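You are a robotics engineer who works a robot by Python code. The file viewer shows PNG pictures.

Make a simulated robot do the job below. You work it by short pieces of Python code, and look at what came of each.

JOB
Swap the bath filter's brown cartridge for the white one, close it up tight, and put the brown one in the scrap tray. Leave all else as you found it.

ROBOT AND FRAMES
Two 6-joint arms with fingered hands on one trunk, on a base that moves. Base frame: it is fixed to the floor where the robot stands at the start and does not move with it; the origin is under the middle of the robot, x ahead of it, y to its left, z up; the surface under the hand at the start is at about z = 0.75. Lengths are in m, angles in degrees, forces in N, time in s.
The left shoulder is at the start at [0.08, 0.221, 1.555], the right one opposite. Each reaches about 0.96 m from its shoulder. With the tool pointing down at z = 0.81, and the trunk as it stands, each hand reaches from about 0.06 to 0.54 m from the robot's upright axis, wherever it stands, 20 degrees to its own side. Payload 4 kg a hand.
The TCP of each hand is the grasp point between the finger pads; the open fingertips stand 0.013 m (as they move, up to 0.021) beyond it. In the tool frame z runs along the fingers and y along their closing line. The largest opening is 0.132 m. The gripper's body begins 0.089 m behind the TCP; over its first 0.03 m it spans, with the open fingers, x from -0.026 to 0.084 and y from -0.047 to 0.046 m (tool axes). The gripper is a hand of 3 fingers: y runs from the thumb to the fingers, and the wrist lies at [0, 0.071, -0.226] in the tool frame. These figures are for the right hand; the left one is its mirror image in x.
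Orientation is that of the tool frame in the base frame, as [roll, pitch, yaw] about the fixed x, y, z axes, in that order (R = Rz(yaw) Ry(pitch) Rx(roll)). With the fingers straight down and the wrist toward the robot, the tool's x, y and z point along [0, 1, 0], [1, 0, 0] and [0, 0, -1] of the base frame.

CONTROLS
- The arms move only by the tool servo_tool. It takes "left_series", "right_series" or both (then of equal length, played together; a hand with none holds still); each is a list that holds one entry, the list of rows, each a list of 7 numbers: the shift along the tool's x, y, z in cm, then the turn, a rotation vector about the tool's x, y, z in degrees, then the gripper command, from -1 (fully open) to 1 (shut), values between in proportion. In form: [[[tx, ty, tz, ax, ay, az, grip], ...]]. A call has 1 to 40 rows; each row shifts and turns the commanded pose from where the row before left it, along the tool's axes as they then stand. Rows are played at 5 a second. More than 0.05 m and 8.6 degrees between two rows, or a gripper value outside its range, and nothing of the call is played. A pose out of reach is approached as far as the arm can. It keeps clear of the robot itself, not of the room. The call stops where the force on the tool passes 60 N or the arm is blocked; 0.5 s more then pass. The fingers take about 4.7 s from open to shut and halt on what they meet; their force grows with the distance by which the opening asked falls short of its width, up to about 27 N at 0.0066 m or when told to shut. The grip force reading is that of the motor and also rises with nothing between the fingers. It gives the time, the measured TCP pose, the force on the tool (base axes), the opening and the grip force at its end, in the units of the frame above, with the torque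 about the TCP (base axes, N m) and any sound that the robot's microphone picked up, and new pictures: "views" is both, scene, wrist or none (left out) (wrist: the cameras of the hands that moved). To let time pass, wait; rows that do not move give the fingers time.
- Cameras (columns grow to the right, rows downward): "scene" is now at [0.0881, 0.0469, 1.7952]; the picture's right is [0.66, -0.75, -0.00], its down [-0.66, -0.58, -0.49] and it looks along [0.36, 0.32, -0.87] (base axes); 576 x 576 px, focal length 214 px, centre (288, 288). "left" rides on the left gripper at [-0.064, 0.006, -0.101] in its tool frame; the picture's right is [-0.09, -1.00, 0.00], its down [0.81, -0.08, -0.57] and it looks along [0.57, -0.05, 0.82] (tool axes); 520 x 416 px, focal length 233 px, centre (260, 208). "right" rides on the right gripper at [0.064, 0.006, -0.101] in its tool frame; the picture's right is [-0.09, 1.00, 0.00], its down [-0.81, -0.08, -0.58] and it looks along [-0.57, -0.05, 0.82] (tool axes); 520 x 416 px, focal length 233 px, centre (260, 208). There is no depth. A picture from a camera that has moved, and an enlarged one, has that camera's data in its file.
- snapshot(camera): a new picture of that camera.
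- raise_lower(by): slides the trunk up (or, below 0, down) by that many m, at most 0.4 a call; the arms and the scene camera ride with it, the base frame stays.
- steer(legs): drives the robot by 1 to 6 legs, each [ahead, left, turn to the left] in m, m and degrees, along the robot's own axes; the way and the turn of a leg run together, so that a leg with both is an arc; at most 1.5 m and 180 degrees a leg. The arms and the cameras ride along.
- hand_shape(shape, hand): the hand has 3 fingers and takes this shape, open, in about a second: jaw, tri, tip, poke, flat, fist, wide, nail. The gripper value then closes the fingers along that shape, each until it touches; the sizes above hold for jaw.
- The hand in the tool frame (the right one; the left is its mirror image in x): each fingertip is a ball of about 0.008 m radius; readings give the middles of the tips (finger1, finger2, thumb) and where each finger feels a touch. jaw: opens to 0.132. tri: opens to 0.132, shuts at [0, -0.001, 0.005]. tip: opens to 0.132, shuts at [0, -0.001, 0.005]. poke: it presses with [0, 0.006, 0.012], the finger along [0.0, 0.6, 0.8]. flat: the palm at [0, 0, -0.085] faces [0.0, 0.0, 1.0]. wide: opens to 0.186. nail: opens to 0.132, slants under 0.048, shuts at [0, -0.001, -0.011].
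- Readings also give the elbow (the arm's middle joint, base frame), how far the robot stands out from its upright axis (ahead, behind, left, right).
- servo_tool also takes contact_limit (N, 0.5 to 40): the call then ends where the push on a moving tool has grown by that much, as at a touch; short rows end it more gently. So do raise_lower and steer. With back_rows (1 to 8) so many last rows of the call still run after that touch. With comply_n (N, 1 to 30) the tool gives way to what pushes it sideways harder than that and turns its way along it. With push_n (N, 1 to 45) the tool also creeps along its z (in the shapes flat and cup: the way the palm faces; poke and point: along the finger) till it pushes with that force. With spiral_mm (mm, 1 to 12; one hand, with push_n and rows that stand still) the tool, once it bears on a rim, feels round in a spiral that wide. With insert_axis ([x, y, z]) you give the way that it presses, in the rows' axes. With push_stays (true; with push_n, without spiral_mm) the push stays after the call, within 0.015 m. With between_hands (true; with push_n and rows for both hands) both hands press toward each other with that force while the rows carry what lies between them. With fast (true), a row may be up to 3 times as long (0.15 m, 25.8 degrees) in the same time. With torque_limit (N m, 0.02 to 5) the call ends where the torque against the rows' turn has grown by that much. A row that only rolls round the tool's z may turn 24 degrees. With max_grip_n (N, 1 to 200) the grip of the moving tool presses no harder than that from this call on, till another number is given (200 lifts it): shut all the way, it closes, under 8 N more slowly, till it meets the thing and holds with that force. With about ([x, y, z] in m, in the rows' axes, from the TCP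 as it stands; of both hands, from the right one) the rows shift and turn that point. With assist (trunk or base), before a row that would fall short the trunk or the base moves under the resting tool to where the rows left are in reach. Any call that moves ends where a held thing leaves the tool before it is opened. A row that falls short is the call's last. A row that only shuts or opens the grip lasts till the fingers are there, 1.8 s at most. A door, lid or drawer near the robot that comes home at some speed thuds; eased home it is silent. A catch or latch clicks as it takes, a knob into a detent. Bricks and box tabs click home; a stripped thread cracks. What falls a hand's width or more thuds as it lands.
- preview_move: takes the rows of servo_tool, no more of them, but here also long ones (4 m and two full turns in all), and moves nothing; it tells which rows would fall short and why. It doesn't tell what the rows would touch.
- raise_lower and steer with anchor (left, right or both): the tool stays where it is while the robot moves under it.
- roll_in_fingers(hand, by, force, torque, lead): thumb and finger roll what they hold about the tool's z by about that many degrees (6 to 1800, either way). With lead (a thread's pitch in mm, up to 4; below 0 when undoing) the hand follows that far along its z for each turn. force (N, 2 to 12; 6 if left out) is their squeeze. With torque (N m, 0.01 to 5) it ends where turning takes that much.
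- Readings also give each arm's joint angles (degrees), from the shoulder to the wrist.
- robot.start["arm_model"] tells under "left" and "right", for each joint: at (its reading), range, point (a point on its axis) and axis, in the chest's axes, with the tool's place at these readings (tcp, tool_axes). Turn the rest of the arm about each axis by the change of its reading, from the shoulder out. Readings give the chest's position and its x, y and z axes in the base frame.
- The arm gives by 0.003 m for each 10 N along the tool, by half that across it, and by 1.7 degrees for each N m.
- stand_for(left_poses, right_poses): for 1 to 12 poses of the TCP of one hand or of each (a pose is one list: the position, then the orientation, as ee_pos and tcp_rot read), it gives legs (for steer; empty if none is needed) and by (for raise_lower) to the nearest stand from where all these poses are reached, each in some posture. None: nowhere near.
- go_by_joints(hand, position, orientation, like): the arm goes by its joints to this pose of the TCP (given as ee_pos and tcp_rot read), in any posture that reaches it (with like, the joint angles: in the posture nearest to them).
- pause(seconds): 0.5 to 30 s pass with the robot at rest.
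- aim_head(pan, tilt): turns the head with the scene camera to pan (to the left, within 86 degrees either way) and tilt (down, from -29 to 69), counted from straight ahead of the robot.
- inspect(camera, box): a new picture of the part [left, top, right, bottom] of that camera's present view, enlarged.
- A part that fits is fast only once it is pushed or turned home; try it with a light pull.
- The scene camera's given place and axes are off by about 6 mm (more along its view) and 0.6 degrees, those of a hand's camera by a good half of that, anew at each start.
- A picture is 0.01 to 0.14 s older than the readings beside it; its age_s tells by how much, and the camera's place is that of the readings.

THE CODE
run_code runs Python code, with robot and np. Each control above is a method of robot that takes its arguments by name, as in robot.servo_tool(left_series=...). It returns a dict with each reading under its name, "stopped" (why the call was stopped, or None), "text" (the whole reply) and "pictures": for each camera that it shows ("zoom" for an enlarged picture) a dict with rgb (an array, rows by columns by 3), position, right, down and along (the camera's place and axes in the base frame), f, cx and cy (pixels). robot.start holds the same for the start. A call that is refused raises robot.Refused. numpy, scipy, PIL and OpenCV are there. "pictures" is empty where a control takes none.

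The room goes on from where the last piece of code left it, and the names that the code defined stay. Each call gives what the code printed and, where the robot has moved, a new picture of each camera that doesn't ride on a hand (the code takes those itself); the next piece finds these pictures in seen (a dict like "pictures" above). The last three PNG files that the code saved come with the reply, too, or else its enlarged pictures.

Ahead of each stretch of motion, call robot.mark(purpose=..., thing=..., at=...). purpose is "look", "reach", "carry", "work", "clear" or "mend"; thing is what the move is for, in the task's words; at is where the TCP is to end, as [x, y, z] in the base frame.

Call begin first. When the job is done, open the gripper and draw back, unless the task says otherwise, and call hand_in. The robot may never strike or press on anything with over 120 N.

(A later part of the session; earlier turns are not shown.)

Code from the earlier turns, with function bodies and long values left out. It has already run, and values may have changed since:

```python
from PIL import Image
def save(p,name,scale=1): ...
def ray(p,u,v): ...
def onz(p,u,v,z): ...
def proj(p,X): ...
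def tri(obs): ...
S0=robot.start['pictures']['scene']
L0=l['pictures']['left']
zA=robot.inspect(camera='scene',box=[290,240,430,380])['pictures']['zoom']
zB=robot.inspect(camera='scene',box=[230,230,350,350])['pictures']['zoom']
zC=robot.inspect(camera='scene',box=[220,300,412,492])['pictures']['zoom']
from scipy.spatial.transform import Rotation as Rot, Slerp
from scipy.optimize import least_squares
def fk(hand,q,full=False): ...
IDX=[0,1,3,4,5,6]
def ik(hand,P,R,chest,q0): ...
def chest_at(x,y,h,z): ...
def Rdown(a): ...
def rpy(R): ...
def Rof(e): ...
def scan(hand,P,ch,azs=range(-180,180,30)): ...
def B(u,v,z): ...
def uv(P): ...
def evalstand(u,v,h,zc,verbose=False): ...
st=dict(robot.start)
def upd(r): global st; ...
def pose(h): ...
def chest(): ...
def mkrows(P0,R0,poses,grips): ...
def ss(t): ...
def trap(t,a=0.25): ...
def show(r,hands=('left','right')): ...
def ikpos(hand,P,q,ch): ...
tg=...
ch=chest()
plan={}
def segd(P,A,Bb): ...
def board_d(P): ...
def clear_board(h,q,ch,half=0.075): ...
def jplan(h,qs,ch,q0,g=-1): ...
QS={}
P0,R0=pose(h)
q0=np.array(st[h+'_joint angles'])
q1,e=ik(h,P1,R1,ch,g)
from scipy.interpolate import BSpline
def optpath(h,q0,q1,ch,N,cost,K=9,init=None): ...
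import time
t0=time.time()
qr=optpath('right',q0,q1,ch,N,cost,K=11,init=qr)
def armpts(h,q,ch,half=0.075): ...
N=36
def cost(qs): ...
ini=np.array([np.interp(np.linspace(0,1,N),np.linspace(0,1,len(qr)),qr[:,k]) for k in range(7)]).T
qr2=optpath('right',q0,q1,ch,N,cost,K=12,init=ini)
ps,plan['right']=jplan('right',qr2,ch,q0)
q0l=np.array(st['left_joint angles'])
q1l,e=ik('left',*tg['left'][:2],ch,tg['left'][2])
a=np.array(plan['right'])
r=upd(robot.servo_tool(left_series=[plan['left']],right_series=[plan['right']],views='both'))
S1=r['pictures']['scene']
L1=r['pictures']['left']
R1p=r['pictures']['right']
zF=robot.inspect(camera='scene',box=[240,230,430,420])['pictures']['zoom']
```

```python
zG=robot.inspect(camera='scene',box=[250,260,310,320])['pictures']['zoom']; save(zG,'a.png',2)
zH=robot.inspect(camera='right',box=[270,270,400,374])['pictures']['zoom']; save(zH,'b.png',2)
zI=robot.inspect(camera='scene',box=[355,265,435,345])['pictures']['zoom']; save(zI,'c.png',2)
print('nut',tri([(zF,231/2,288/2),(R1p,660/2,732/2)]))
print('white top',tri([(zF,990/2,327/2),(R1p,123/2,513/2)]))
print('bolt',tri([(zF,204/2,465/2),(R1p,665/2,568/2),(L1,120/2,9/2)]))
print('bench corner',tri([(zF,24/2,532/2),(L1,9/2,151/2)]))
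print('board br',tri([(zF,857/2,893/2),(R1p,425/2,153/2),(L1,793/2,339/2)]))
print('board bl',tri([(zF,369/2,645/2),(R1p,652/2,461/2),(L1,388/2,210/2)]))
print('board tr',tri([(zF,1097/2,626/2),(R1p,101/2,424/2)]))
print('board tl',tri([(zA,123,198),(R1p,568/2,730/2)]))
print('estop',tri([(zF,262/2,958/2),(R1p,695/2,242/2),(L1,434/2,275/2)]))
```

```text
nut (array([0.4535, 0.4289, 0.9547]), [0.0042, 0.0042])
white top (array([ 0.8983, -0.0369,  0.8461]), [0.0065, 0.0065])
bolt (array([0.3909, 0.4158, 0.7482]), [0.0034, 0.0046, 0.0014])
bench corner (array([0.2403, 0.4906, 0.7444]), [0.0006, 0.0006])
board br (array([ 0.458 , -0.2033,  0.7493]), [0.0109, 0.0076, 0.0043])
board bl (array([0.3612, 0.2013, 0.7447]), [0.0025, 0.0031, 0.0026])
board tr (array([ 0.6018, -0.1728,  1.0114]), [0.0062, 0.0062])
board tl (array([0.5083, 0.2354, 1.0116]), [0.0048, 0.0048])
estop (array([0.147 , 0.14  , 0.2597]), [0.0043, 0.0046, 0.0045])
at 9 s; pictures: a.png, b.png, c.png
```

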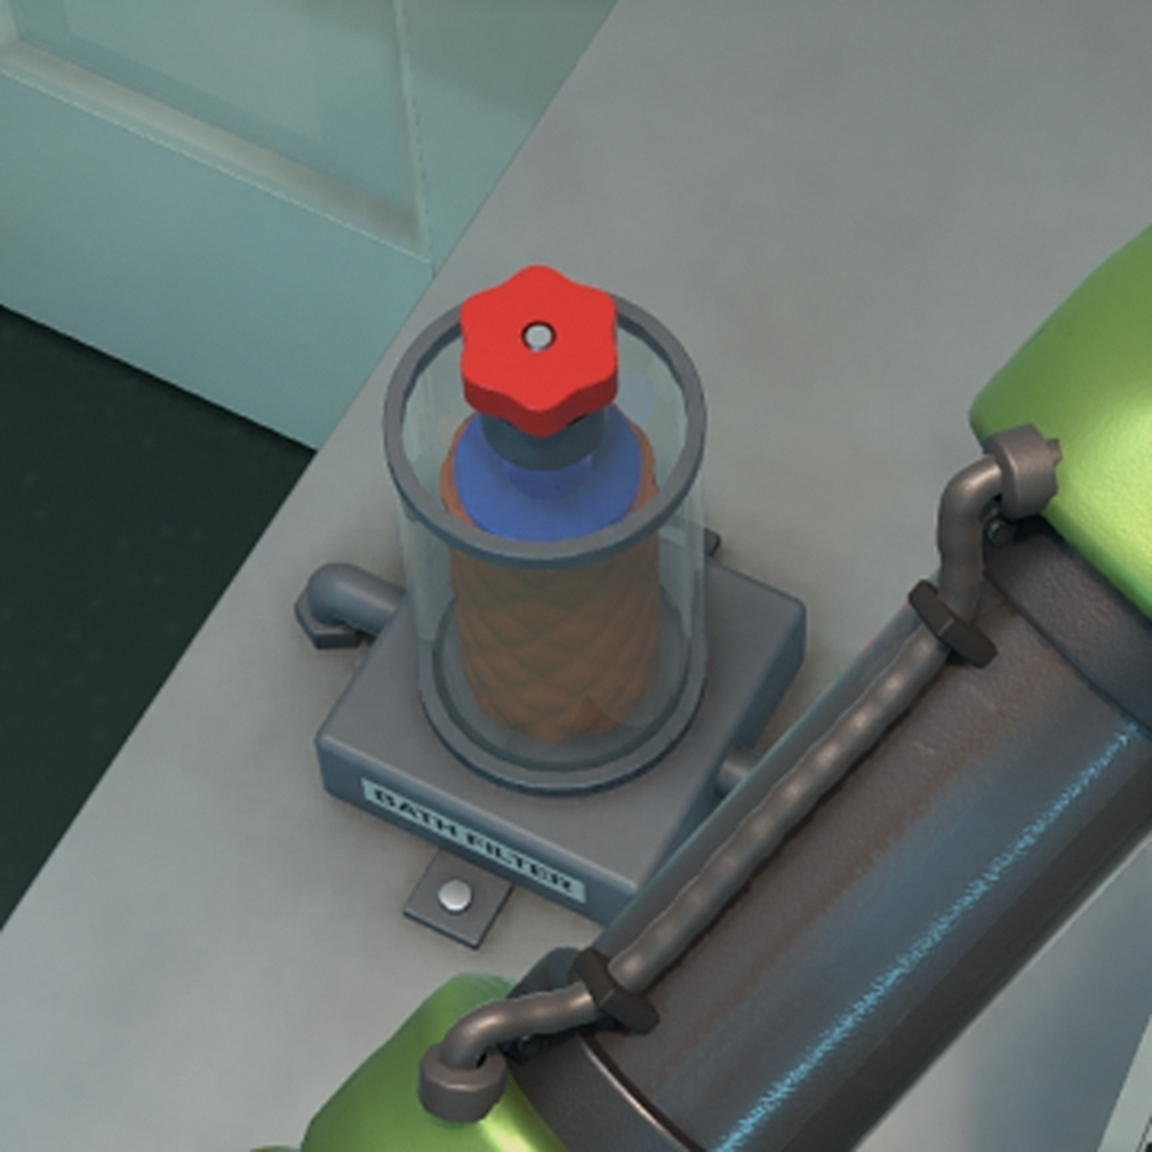

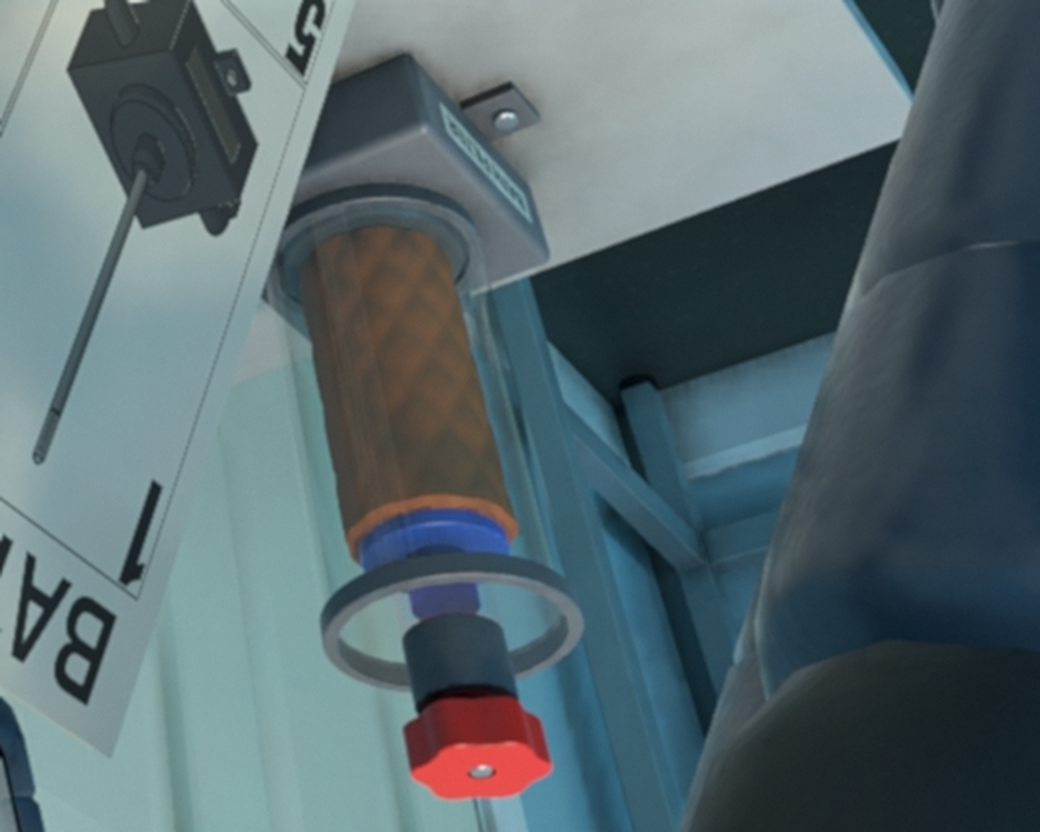

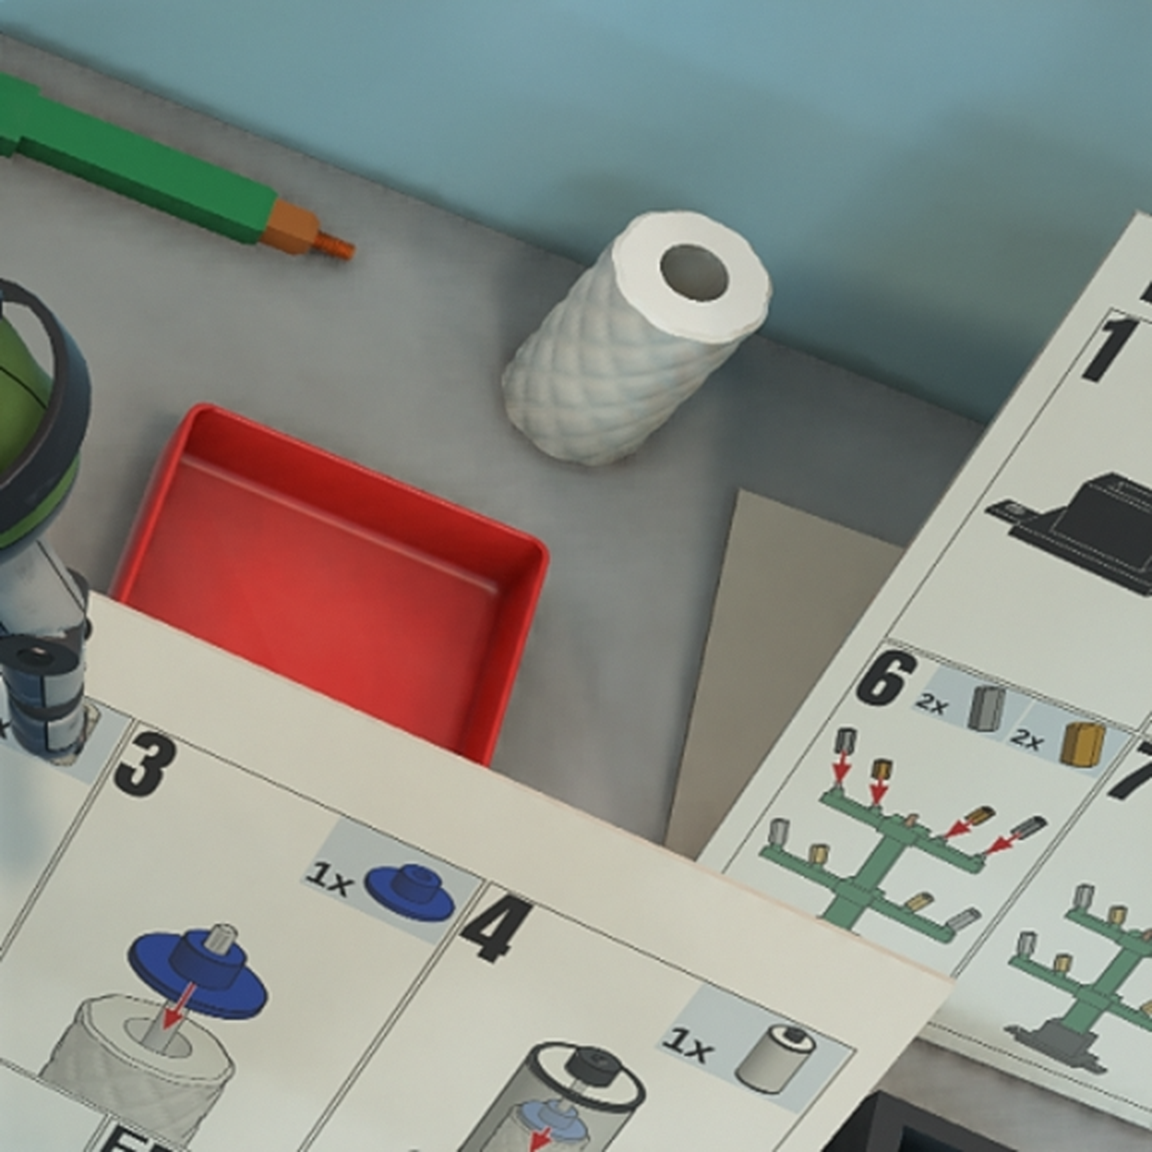

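```python
robot.mark(purpose='reach',thing="bath filter's red nut",at=[0.454,0.429,1.09])
r=upd(robot.steer(legs=[[0.177,0.037,35]])); show(r); print(r['robot x, y, heading'],r['chest position'])
S2=r['pictures']['scene']
L2=robot.snapshot(camera='left')['pictures']['left']; R2=robot.snapshot(camera='right')['pictures']['right']
save(L2,'l.png',2); save(R2,'r.png',2)
def zoom(cam,X,w,name=None,scale=2,base=None):
    p=base or robot.snapshot(camera=cam)['pictures'][cam]; c=proj(p,X); H,W=p['rgb'].shape[:2]; hh=w*H/W
    x0=int(round(np.clip(c[0]-w/2,0,W-w))); y0=int(round(np.clip(c[1]-hh/2,0,H-hh)))
    z=robot.inspect(camera=cam,box=[x0,y0,x0+int(w),y0+int(hh)])['pictures']['zoom']
    if name: save(z,name,scale)
    return z
zJ=zoom('scene',[0.5,0.38,0.85],144,'a.png')
```

```text
t 11.5 stopped: None
left [0.4542, 0.4274, 1.0912] [179.7, 0.1, -119.6] F [-0.3, 0.4, -0.5] M [0.0, 0.03, 0.01] open 0.132 gf 0.0 q [-8.7, -2.9, 0.0, 123.2, 32.2, -94.5, 134.1]
right [0.5727, 0.1819, 1.0929] [179.9, 0.0, -71.8] F [-0.3, -0.6, -0.4] M [0.03, 0.05, -0.01] open 0.1319 gf 0.1 q [-17.6, -14.3, 0.0, 134.0, -21.4, -85.4, -150.2]
[0.1511, 0.0879, 35.3] [0.1561, 0.0873, 1.5544]
at 11 s; pictures: scene, l.png, r.png, a.png
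```

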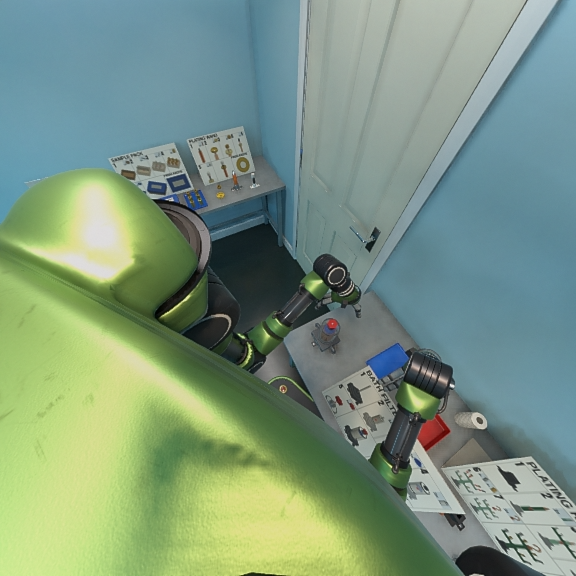

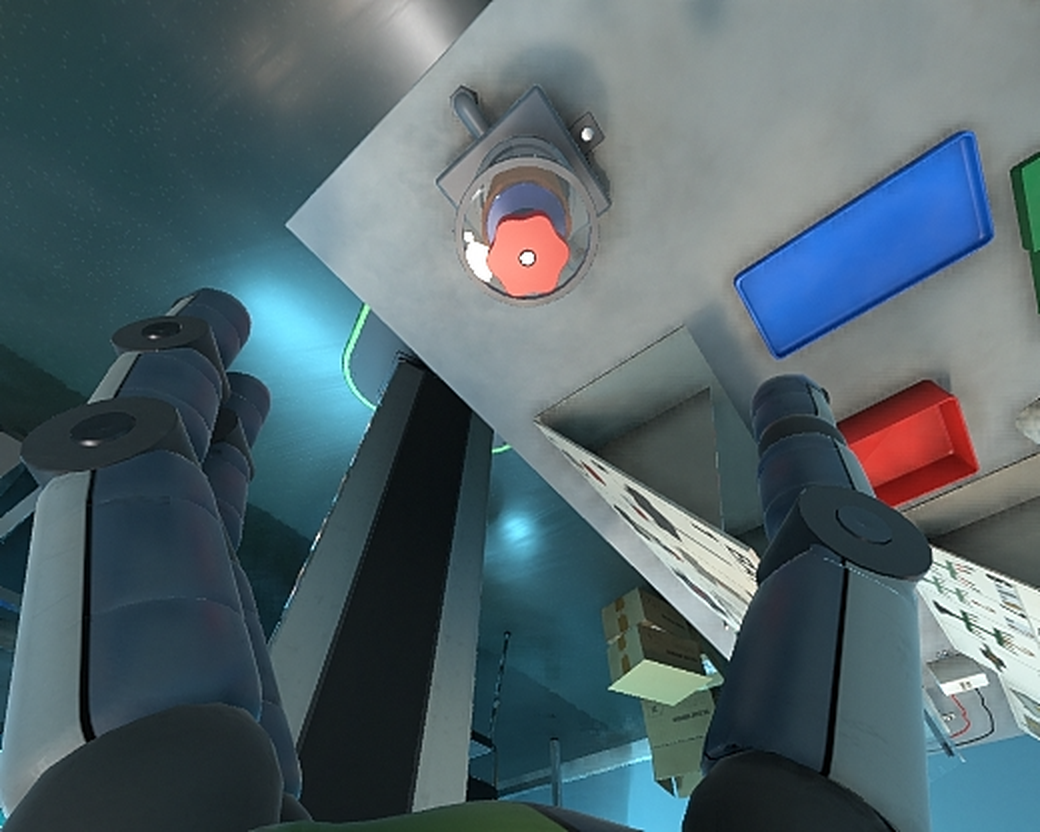

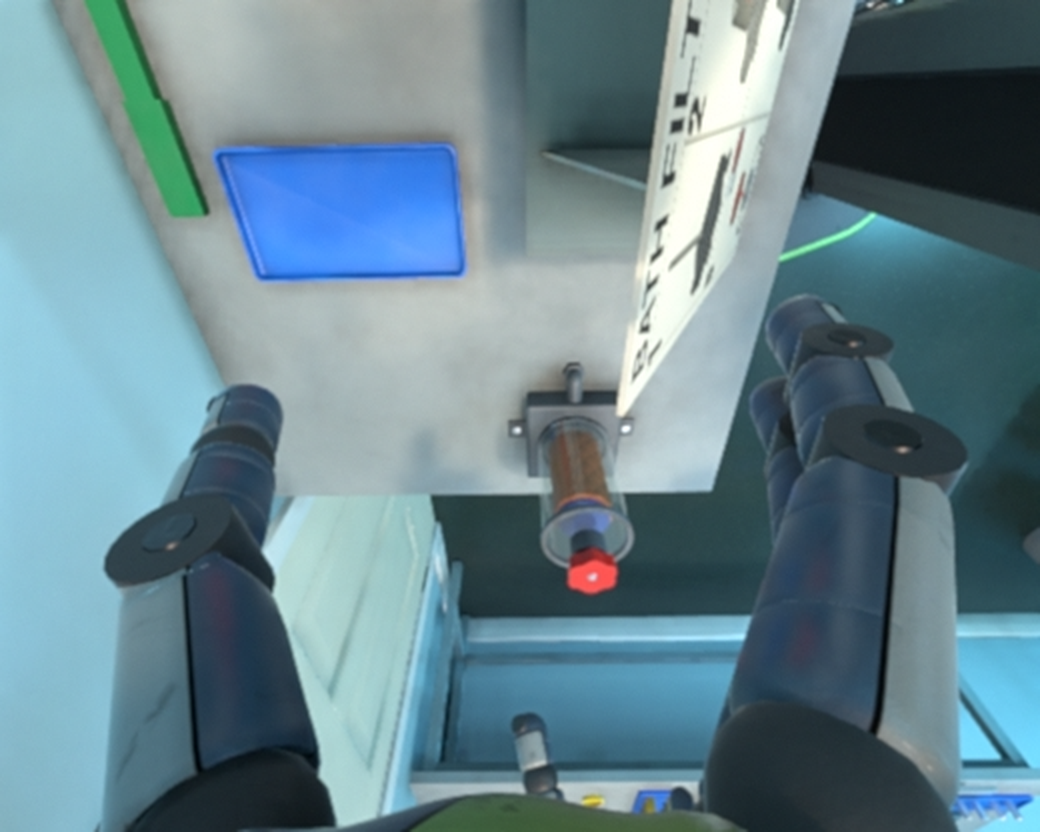

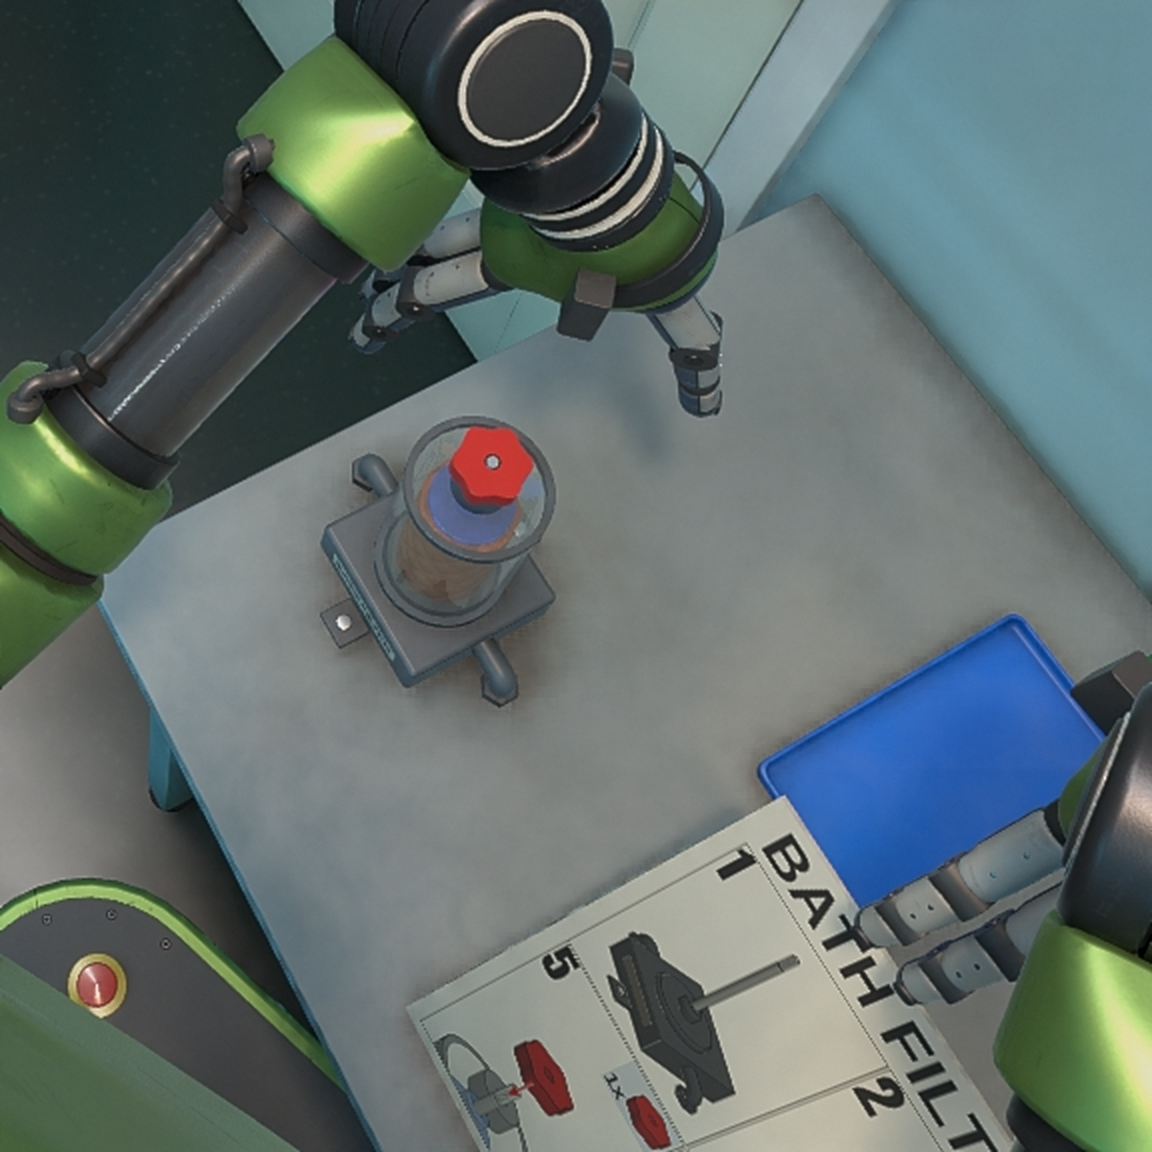

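```python
NUT=np.array([0.4535,0.429,0.955])
zL2=zoom('left',[0.4535,0.429,0.87],150,'a.png'); zR2=zoom('right',[0.4535,0.429,0.86],160,'b.png'); zS2=zoom('scene',[0.4535,0.429,0.86],60,'c.png')
st2=dict(st)
```

```text
at 11 s; pictures: a.png, b.png, c.png
```

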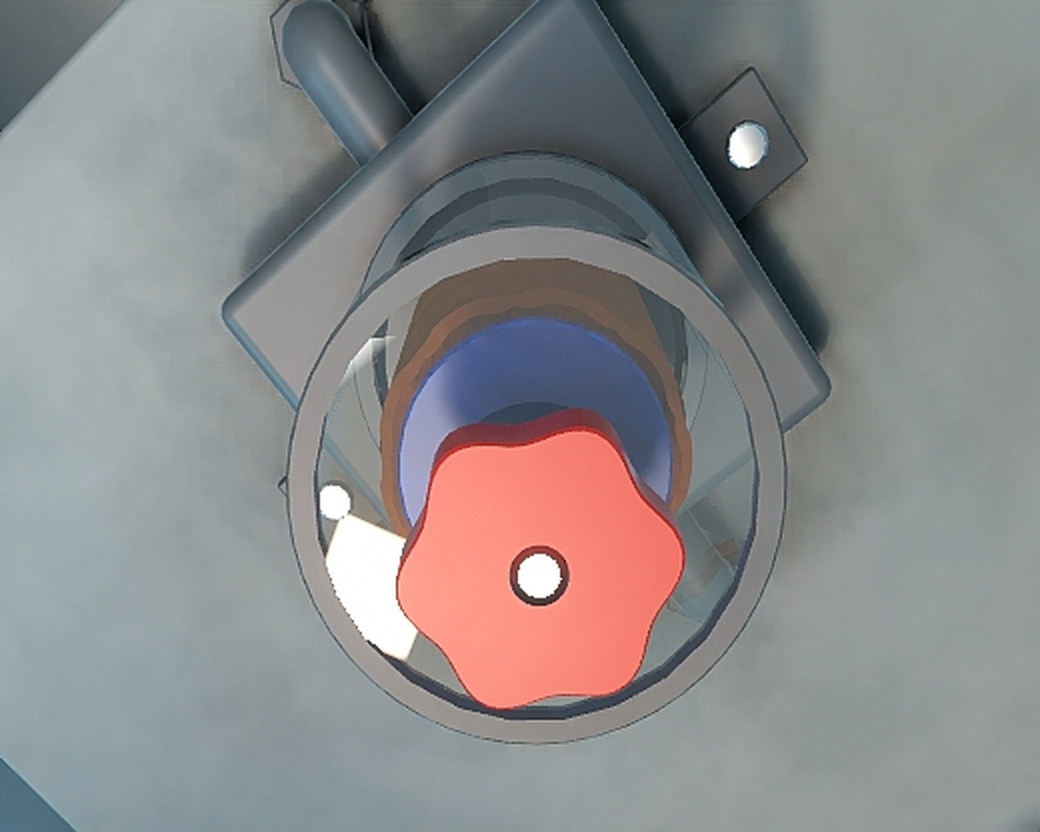

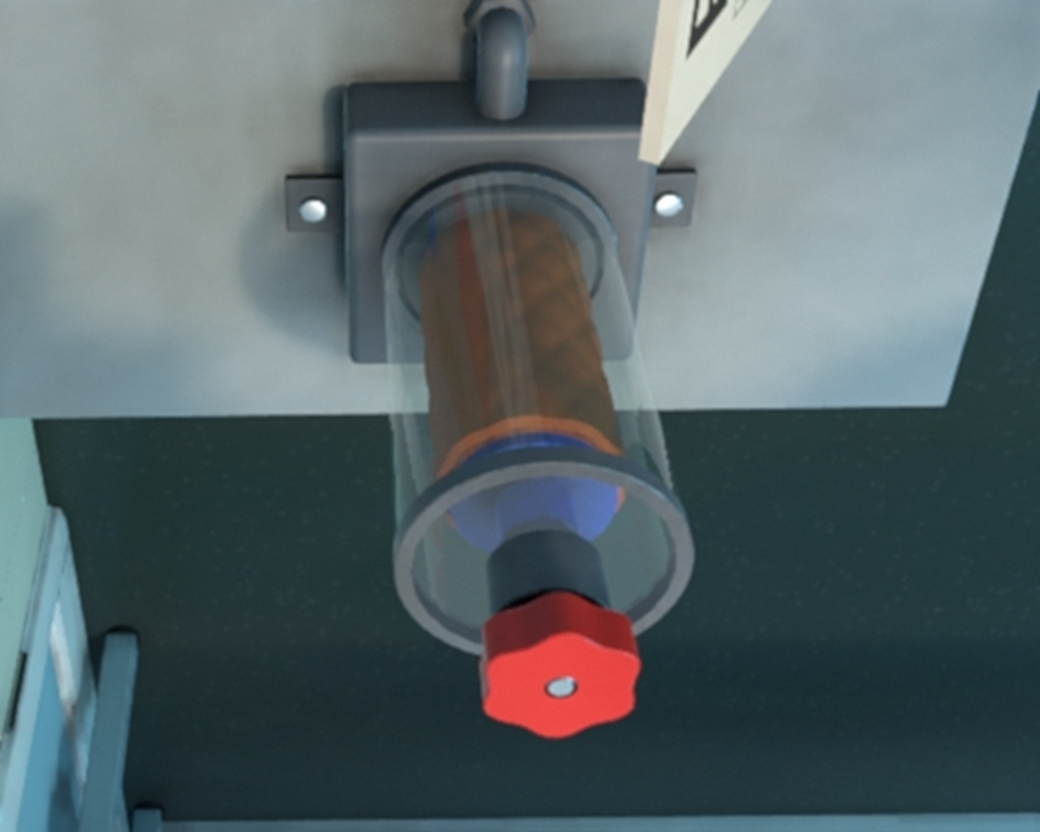

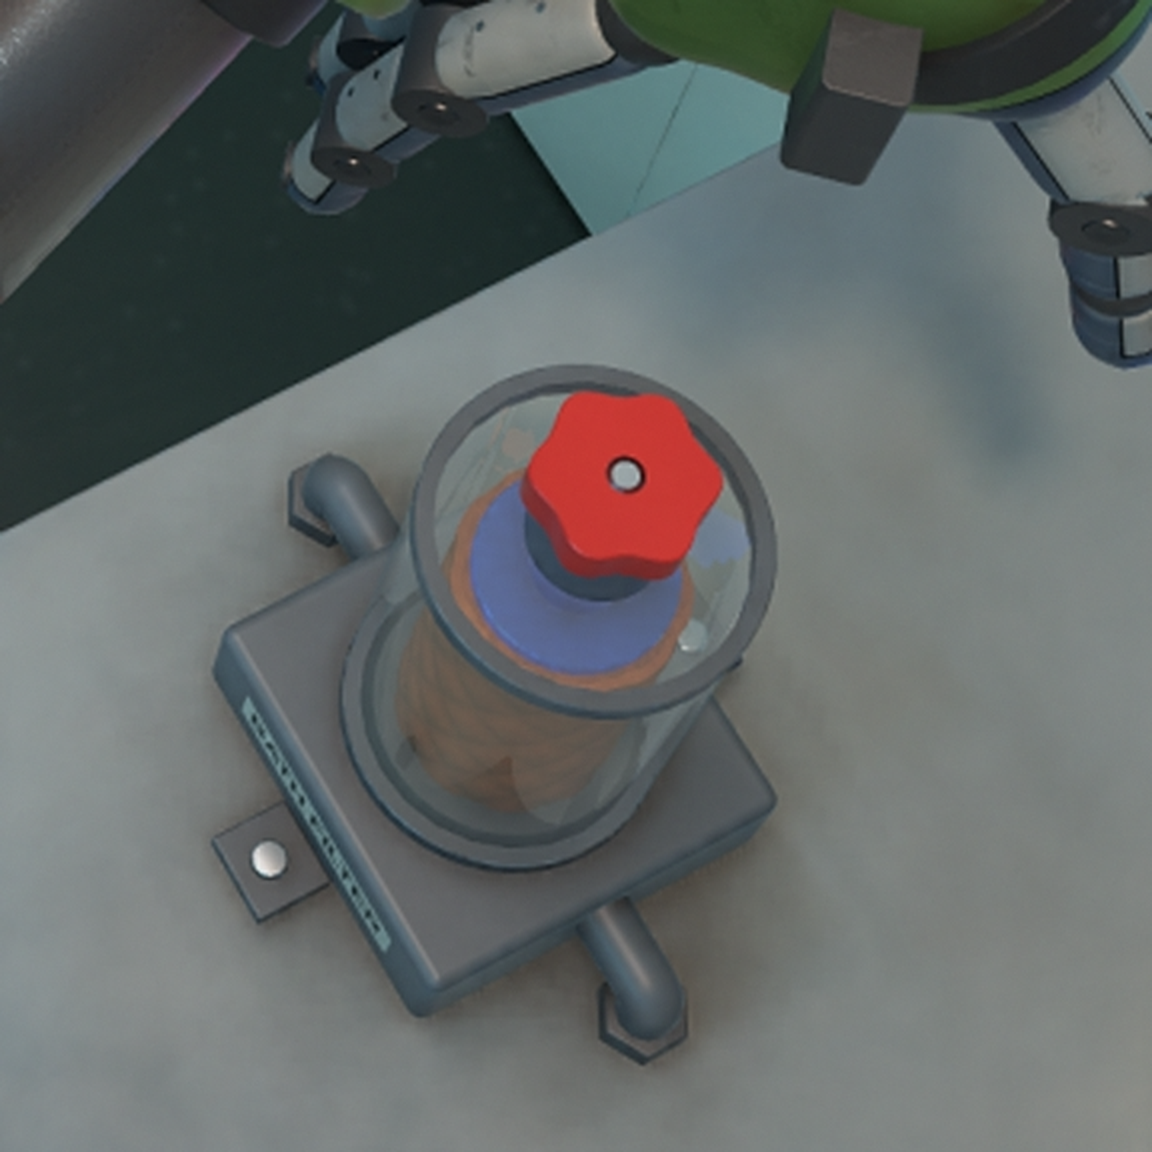

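```python
VIEW={}
def reg(p,cam,view): VIEW[id(p)]=(cam,view,p)
for p in (S0,zA,zB,zC): reg(p,'scene','s0')
for p in (S1,zF,zG,zI): reg(p,'scene','s1')
for p in (S2,zJ,zS2): reg(p,'scene','s2')
reg(L0,'left','l0');reg(L1,'left','l1');reg(L2,'left','l2');reg(zL2,'left','l2')
reg(R0,'right','r0');reg(R1p,'right','r1');reg(zH,'right','r1');reg(R2,'right','r2');reg(zR2,'right','r2')
OBS={'rod':[(zG,538,336),(zH,482,771),(zL2,539,576),(zR2,561,686),(zS2,626,475)],
'boltF':[(zG,454,895),(zH,506,119),(L1,120,9),(zL2,334,501),(zR2,668,204),(zS2,268,859),(zB,314/.75,553/.75)],
'boltR':[(zL2,747,144),(zR2,313,210),(zS2,692,636)],
'bFL':[(zF,24,532),(L1,9,151),(L2,286,226),(zR2,946,405)],
'bBL':[(zF,326,79),(zB,457/.75,94/.75),(L0,538,547),(zJ,818,194)],
'brdBL':[(zF,369,645),(R1p,652,461),(L1,388,210),(zJ,407,1008),(zB,510/.75,769/.75)],
'brdBR':[(zF,857,893),(R1p,425,153),(L1,793,339),(zC,737/.75,358/.75)],
'brdTL':[(zH,110,757),(zJ,777,799),(zR2,658,165)],
'estop':[(zF,262,958),(R1p,695,242),(L1,434,275)],
'white':[(zI,694,272),(R1p,123,513),(S2,958,842)],
'blueFL':[(zA,356,248),(L0,587,327),(zJ,1016,616),(L2,970,132),(R2,259,279)],
'blueNL':[(L0,875,336),(zJ,758,769),(L2,735,281),(R2,464,275)],
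'blueFR':[(zA,483,297),(L0,579,186),(L2,992,238),(R2,216,150)],
'blueNR':[(L0,917,150),(L2,779,358),(R2,455,146)],
'redFL':[(zI,199,405),(R0,883,186),(L2,929,380)],
}
def corr(p,c):
    R=np.c_[p['right'],p['down'],p['along']]; R2_=R@Rot.from_rotvec(c[3:]).as_matrix()
    return {**p,'position':np.array(p['position'])+R@c[:3],'right':R2_[:,0],'down':R2_[:,1],'along':R2_[:,2]}
KNOWN=[]  # (pic,u,v,X,sigma_px)
def ba(extra=None):
    cams=['scene','left','right']; views=sorted({v[1] for v in VIEW.values()}); names=list(OBS)
    X0=[tri([(p,u/2,v/2) for p,u,v in OBS[n]])[0] for n in names]
    def unpack(x): return dict(zip(cams,x[:18].reshape(3,6))),dict(zip(views,x[18:18+6*len(views)].reshape(-1,6))),dict(zip(names,x[18+6*len(views):].reshape(-1,3)))
    def f(x,verbose=False):
        C,V,X=unpack(x); res=[]
        for n in names:
            for p,u,v in OBS[n]:
                cam,vw,_=VIEW[id(p)]; e=(proj(corr(p,C[cam]+V[vw]),X[n])-[u/2,v/2]); res+=list(e/0.8)
                if verbose and np.abs(e).max()>1.5: print('  res',n,vw,e.round(1))
        for p,u,v,Xk,sg in KNOWN:
            cam,vw,_=VIEW[id(p)]; e=proj(corr(p,C[cam]),Xk)-[u/2,v/2]; res+=list(e/sg)
            if verbose: print('  known',vw,e.round(1))
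        for c in cams: k=1 if c=='scene' else 0.6; res+=list(C[c][:3]/(0.004*k))+list(C[c][3:]/np.radians(0.4*k))
        for v in views: res+=list(V[v][:3]/0.0005)+list(V[v][3:]/np.radians(0.12))
        res.append((X['bFL'][2]-X['bBL'][2])/0.0005); res.append((X['boltF'][2]-X['boltR'][2])/0.0002)
        res+=list(((X['boltF']+X['boltR'])/2-X['rod'])[:2]/0.0003)
        return np.array(res)
    s=least_squares(f,np.r_[np.zeros(18+6*len(views)),np.ravel(X0)],loss='soft_l1',x_scale=0.003); f(s.x,True)
    return unpack(s.x)
CAL,VC,PT=ba()
for c in CAL: print(c,CAL[c][:3]*1000,np.degrees(CAL[c][3:]))
for n in PT: print(n,PT[n],uv(PT[n]))
from PIL import ImageDraw
def C(p,cam): return corr(p,CAL[cam])
def overlay(p,cam,circles=(),balls=(),name='o.png',scale=2,cal=True):
    pc=C(p,cam) if cal else p
    im=Image.fromarray(np.asarray(p['rgb']).astype(np.uint8)); im=im.resize((im.width*scale,im.height*scale),Image.LANCZOS); d=ImageDraw.Draw(im)
    for c,rad in circles:
        for a in np.linspace(0,2*np.pi,48,endpoint=False):
            x,y=proj(pc,np.array(c)+rad*np.array([np.cos(a),np.sin(a),0]))*scale; d.ellipse([x-1,y-1,x+1,y+1],fill=(255,255,0))
    for c,rad in balls:
        w=np.array(c)-pc['position']; e1=np.cross(w,[0.3,0.5,0.1]); e1/=np.linalg.norm(e1); e2=np.cross(w,e1); e2/=np.linalg.norm(e2)
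        for a in np.linspace(0,2*np.pi,32,endpoint=False):
            x,y=proj(pc,np.array(c)+rad*(np.cos(a)*e1+np.sin(a)*e2))*scale; d.ellipse([x-1,y-1,x+1,y+1],fill=(0,255,0))
    im.save(name)
def tips(h,s=None):
    s=s or st; P=np.array(s[h+'_ee_pos']); R=Rof(s[h+'_tcp_rot']); return [P+R@np.array(t) for t in s[h+'_fingertips']]
bl=[(t,0.008) for t in tips('left')+tips('right')]
overlay(L2,'left',balls=bl[:3],name='a.png'); overlay(R2,'right',balls=bl,name='b.png'); overlay(zJ,'scene',balls=bl,name='c.png')
```

```text
Traceback (most recent call last):
  File "code17", line 48, in <module>
    CAL,VC,PT=ba()
              ~~^^
  File "code17", line 30, in ba
    X0=[tri([(p,u/2,v/2) for p,u,v in OBS[n]])[0] for n in names]
        ~~~^^^^^^^^^^^^^^^^^^^^^^^^^^^^^^^^^^^
  File "code3", line 12, in tri
    o,d=ray(p,u,v);M=np.eye(3)-np.outer(d,d);A+=M;b+=M@o;rs.append((o,M))
        ~~~^^^^^^^
  File "code3", line 2, in ray
    d=np.array(p['along'])+np.array(p['right'])*(u-p['cx'])/p['f']+np.array(p['down'])*(v-p['cy'])/p['f']
               ~^^^^^^^^^
IndexError: only integers, slices (`:`), ellipsis (`...`), numpy.newaxis (`None`) and integer or boolean arrays are valid indices
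at 11 s; pictures: none, as the robot has not moved
```

```python
RP0={'position': np.array([0.5688, 0.1296, 1.0925]), 'right': np.array([ 0.9956, -0.0939, -0.0013]), 'down': np.array([-0.0761, -0.8146,  0.575 ]), 'along': np.array([-0.055 , -0.5724, -0.8181]), 'f': 232.6, 'cx': 260.0, 'cy': 208.0}
reg(RP0,'right','r0'); OBS['redFL'][1]=(RP0,883,186)
CAL,VC,PT=ba()
for c in CAL: print(c,CAL[c][:3]*1000,np.degrees(CAL[c][3:]))
for n in PT: print(n,PT[n],uv(PT[n]))
from PIL import ImageDraw
def C(p,cam): return corr(p,CAL[cam])
def overlay(p,cam,circles=(),balls=(),name='o.png',scale=2,cal=True):
    pc=C(p,cam) if cal else p
    im=Image.fromarray(np.asarray(p['rgb']).astype(np.uint8)); im=im.resize((im.width*scale,im.height*scale),Image.LANCZOS); d=ImageDraw.Draw(im)
    for c,rad in circles:
        for a in np.linspace(0,2*np.pi,48,endpoint=False):
            x,y=proj(pc,np.array(c)+rad*np.array([np.cos(a),np.sin(a),0]))*scale; d.ellipse([x-1,y-1,x+1,y+1],fill=(255,255,0))
    for c,rad in balls:
        w=np.array(c)-pc['position']; e1=np.cross(w,[0.3,0.5,0.1]); e1/=np.linalg.norm(e1); e2=np.cross(w,e1); e2/=np.linalg.norm(e2)
        for a in np.linspace(0,2*np.pi,32,endpoint=False):
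            x,y=proj(pc,np.array(c)+rad*(np.cos(a)*e1+np.sin(a)*e2))*scale; d.ellipse([x-1,y-1,x+1,y+1],fill=(0,255,0))
    im.save(name)
def tips(h,s=None):
    s=s or st; P=np.array(s[h+'_ee_pos']); R=Rof(s[h+'_tcp_rot']); return [P+R@np.array(t) for t in s[h+'_fingertips']]
bl=[(t,0.008) for t in tips('left')+tips('right')]
overlay(L2,'left',balls=bl[:3],name='a.png'); overlay(R2,'right',balls=bl,name='b.png'); overlay(zJ,'scene',balls=bl,name='c.png')
```

```text
res brdBR s1 [4.5 3.9]
  res brdBR s0 [-2.1 -0.3]
  res blueFL s0 [-5.8 -3.4]
  res redFL l2 [11.2  0.4]
scene [  4.9601  -1.1686 -10.2045] [ 0.0546  0.2028 -0.0136]
left [1.255  0.0917 1.1602] [0.055  0.2101 0.22  ]
right [ 1.1417 -4.8524 -0.6447] [ 0.0721 -0.1202 -0.0122]
rod [0.4558 0.4225 0.955 ] [0.5392 0.3092 0.955 ]
boltF [0.3931 0.4071 0.7525] [0.4746 0.3083 0.7525]
boltR [0.5185 0.4378 0.7525] [0.6036 0.3099 0.7525]
bFL [0.2451 0.4826 0.7457] [0.3474 0.4151 0.7457]
bBL [0.8077 0.62   0.7457] [0.9265 0.4224 0.7457]
brdBL [0.3645 0.194  0.7495] [0.3988 0.1071 0.7495]
brdBR [ 0.4597 -0.2137  0.7488] [ 0.3999 -0.3116  0.7488]
brdTL [0.5109 0.2291 1.011 ] [0.5493 0.1083 1.011 ]
estop [0.1513 0.1327 0.2623] [0.1773 0.0953 0.2623]
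white [ 0.9047 -0.0446  0.8449] [ 0.8714 -0.247   0.8449]
blueFL [0.7953 0.3133 0.7574] [0.8454 0.1263 0.7574]
blueNL [0.6046 0.2666 0.7558] [0.6491 0.1237 0.7558]
blueFR [0.8219 0.2118 0.7556] [0.8484 0.0215 0.7556]
blueNR [0.6315 0.1645 0.7561] [0.6523 0.0183 0.7561]
redFL [0.7956 0.0637 0.7612] [ 0.7895 -0.1169  0.7612]
at 11 s; pictures: a.png, b.png, c.png
```

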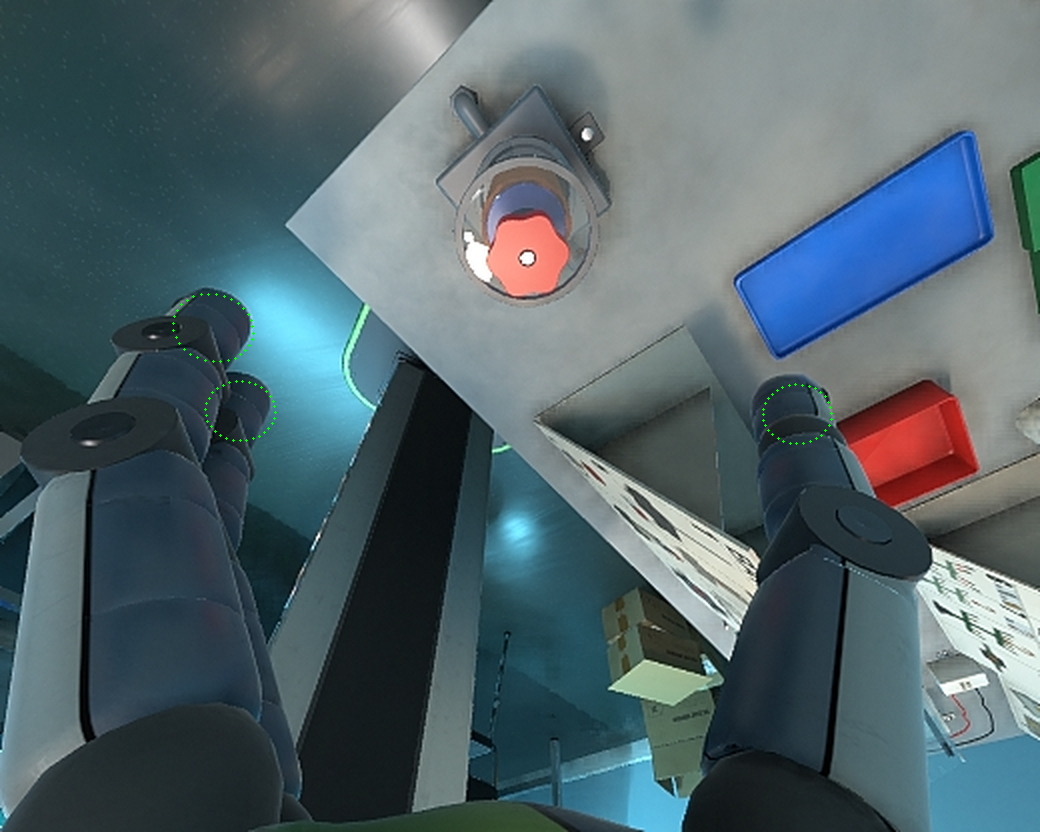

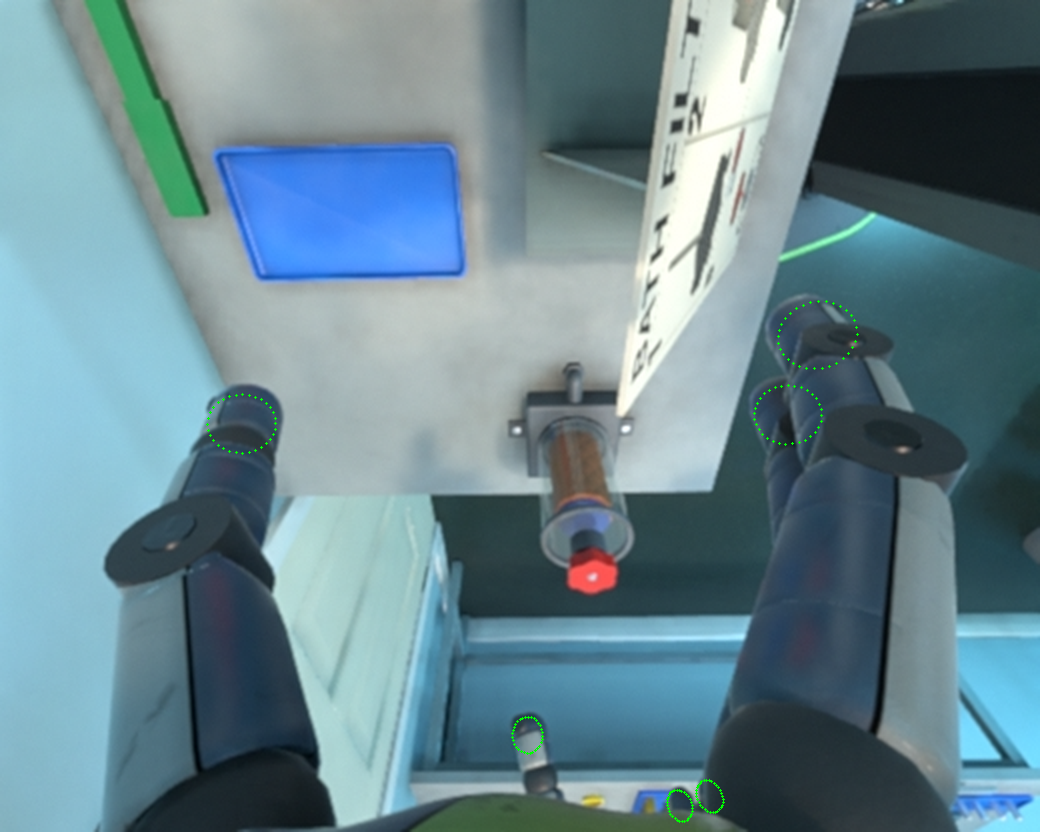

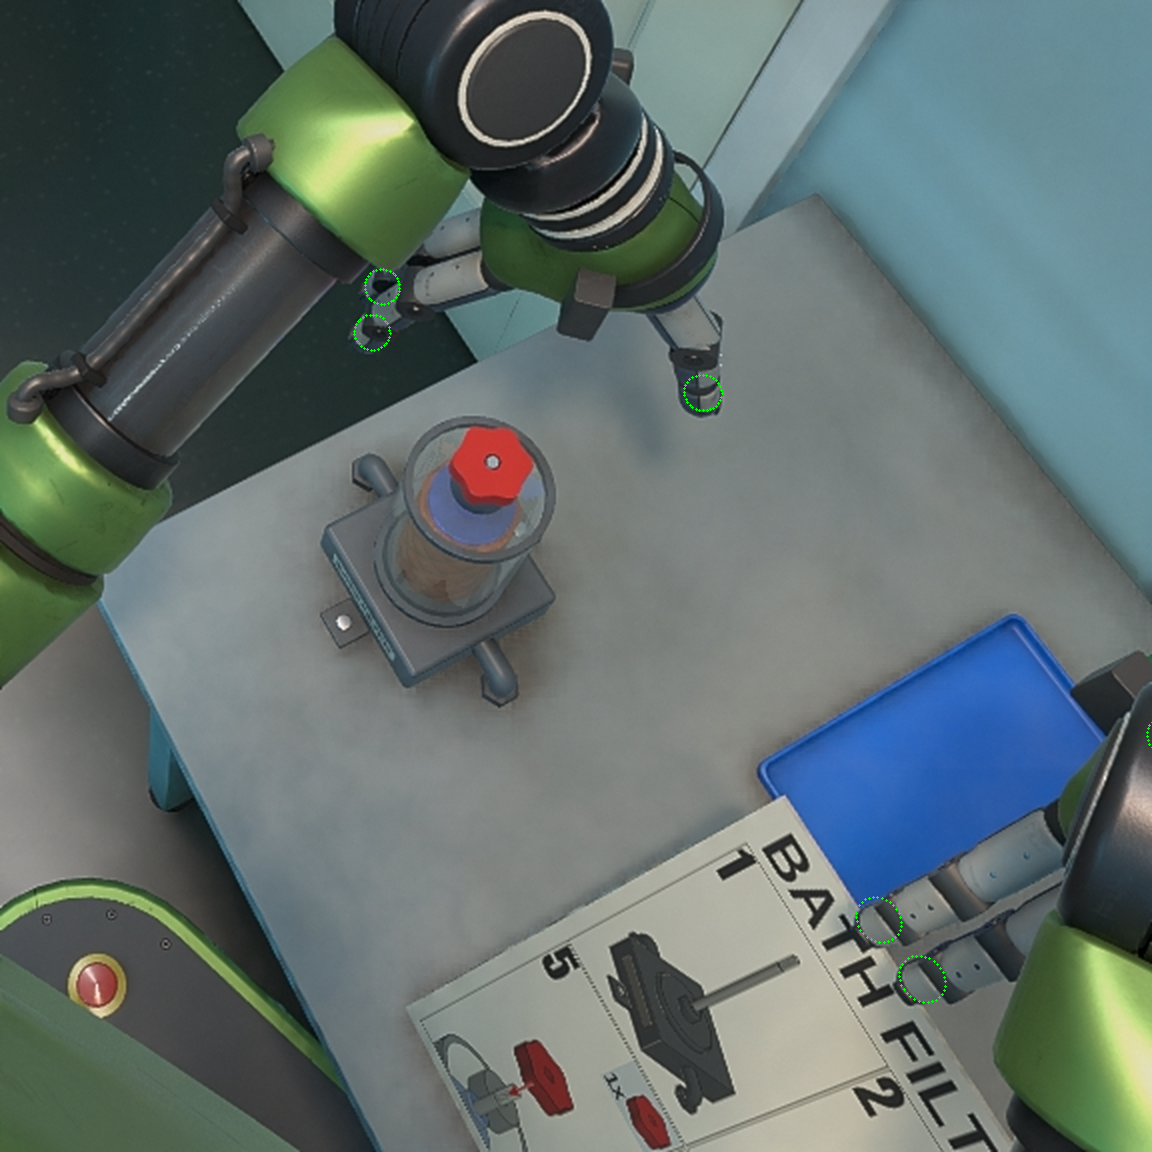

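```python
AX=PT['rod'][:2].copy()
def ax(z): return np.r_[AX,z]
def near_edge_z(p,cam,u,v,rad):
    # height at which the pixel's ray first meets a cylinder of that radius round the rod
    o,d=ray(C(p,cam),u/2,v/2); w=o[:2]-AX; a=d[:2]@d[:2]; b=w@d[:2]; c=w@w-rad**2
    t=(-b-np.sqrt(max(0,b*b-a*c)))/a; return round(float(o[2]+t*d[2]),4)
def side_r(p,cam,u,v):
    o,d=ray(C(p,cam),u/2,v/2); w=AX-o[:2]; dd=d[:2]/np.linalg.norm(d[:2]); return round(float(dd[0]*w[1]-dd[1]*w[0]),4)
for u,v in [(457,451),(600,433),(684,556),(628,688),(490,706),(398,586),(528,444),(637,491),(649,626),(558,695),(449,648),(425,517),(510,576),(569,576),(539,546),(539,605)]:
    w=onz(C(zL2,'left'),u/2,v/2,0.9545)[:2]-AX; print((u,v),round(np.linalg.norm(w),4),round(np.degrees(np.arctan2(w[1],w[0])),1))
print('boss r',side_r(zR2,'right',488,575),side_r(zR2,'right',604,573),side_r(zH,'right',406,660),side_r(zH,'right',510,655))
print('ring r',side_r(zR2,'right',393,565),side_r(zR2,'right',693,545))
print('cart r',side_r(zR2,'right',425,350),side_r(zR2,'right',598,345),side_r(zH,'right',323,400),side_r(zH,'right',478,385))
print('cap r',side_r(zH,'right',359,555),side_r(zH,'right',510,540),'cap boss',side_r(zH,'right',410,600),side_r(zH,'right',479,595))
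print('nut top/bottom',near_edge_z(zH,'right',524,742,.0205),near_edge_z(zH,'right',513,698,.0205),near_edge_z(zR2,'right',565,632,.0205),near_edge_z(zR2,'right',560,590,.0205))
print('boss top/bottom',near_edge_z(zH,'right',463,688,.015),near_edge_z(zH,'right',452,614,.015),near_edge_z(zR2,'right',543,529,.015))
print('ring top/bottom',near_edge_z(zH,'right',447,571,.0385),near_edge_z(zH,'right',444,552,.0385),near_edge_z(zR2,'right',535,462,.0385),near_edge_z(zR2,'right',533,445,.0385))
print('cart top/bot',near_edge_z(zH,'right',428,495,.027),near_edge_z(zH,'right',372,226,.027),near_edge_z(zR2,'right',525,416,.027))
print('cap disc bot/top',near_edge_z(zH,'right',430,509,.0235),near_edge_z(zH,'right',432,521,.0235),'cap boss bottom',near_edge_z(zH,'right',437,545,.0105))
print('seat',near_edge_z(zH,'right',365,185,.0385),near_edge_z(zH,'right',367,196,.0385))
```

```text
(457, 451) 0.0207 98.3
(600, 433) 0.0215 42.4
(684, 556) 0.0213 -15.5
(628, 688) 0.0213 -73.8
(490, 706) 0.0202 -134.3
(398, 586) 0.0201 158.5
(528, 444) 0.0184 69.9
(637, 491) 0.0185 16.8
(649, 626) 0.0179 -46.7
(558, 695) 0.0175 -103.4
(449, 648) 0.0164 -166.3
(425, 517) 0.0181 127.1
(510, 576) 0.0039 149.4
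(569, 576) 0.0047 -19.1
(539, 546) 0.0047 62.2
(539, 605) 0.0038 -108.9
boss r 0.0152 -0.016 0.0149 -0.0169
ring r 0.041 -0.0407
cart r 0.0275 -0.0273 0.026 -0.0276
cap r 0.0234 -0.0254 cap boss 0.01 -0.0117
nut top/bottom 0.9536 0.9419 0.9541 0.9413
boss top/bottom 0.9379 0.917 0.9165
ring top/bottom 0.9148 0.9093 0.9144 0.9083
cart top/bot 0.8863 0.7897 0.8859
cap disc bot/top 0.889 0.8927 cap boss bottom 0.8941
seat 0.7805 0.785
at 11 s; pictures: none, as the robot has not moved
```

```python
robot.mark(purpose='reach',thing="bath filter's red nut",at=[0.456,0.4225,0.953])
r=upd(robot.hand_shape(shape='tip',hand='left')); show(r); print(r['left_fingertips'])
L3=robot.snapshot(camera='left')['pictures']['left']; overlay(L3,'left',balls=[(t,.008) for t in tips('left')],name='a.png')
zoom('scene',[0.45,0.42,1.05],100,'b.png')
```

```text
t 12.4 stopped: None
left [0.4531, 0.429, 1.0908] [179.6, 0.0, -119.6] F [-0.7, 0.6, 0.1] M [0.0, 0.03, 0.03] open 0.132 gf 0.1 q [-8.7, -2.9, 0.0, 123.2, 32.2, -94.5, 134.1]
right [0.5732, 0.1824, 1.0926] [179.9, 0.0, -71.8] F [0.6, -0.1, -0.6] M [-0.01, -0.02, -0.03] open 0.1319 gf 0.0 q [-17.6, -14.3, 0.0, 134.0, -21.4, -85.4, -150.3]
[[-0.0118, 0.0744, 0.0048], [0.0122, 0.074, 0.0047], [-0.0002, -0.0754, 0.0045]]
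at 12 s; pictures: scene, a.png, b.png
```

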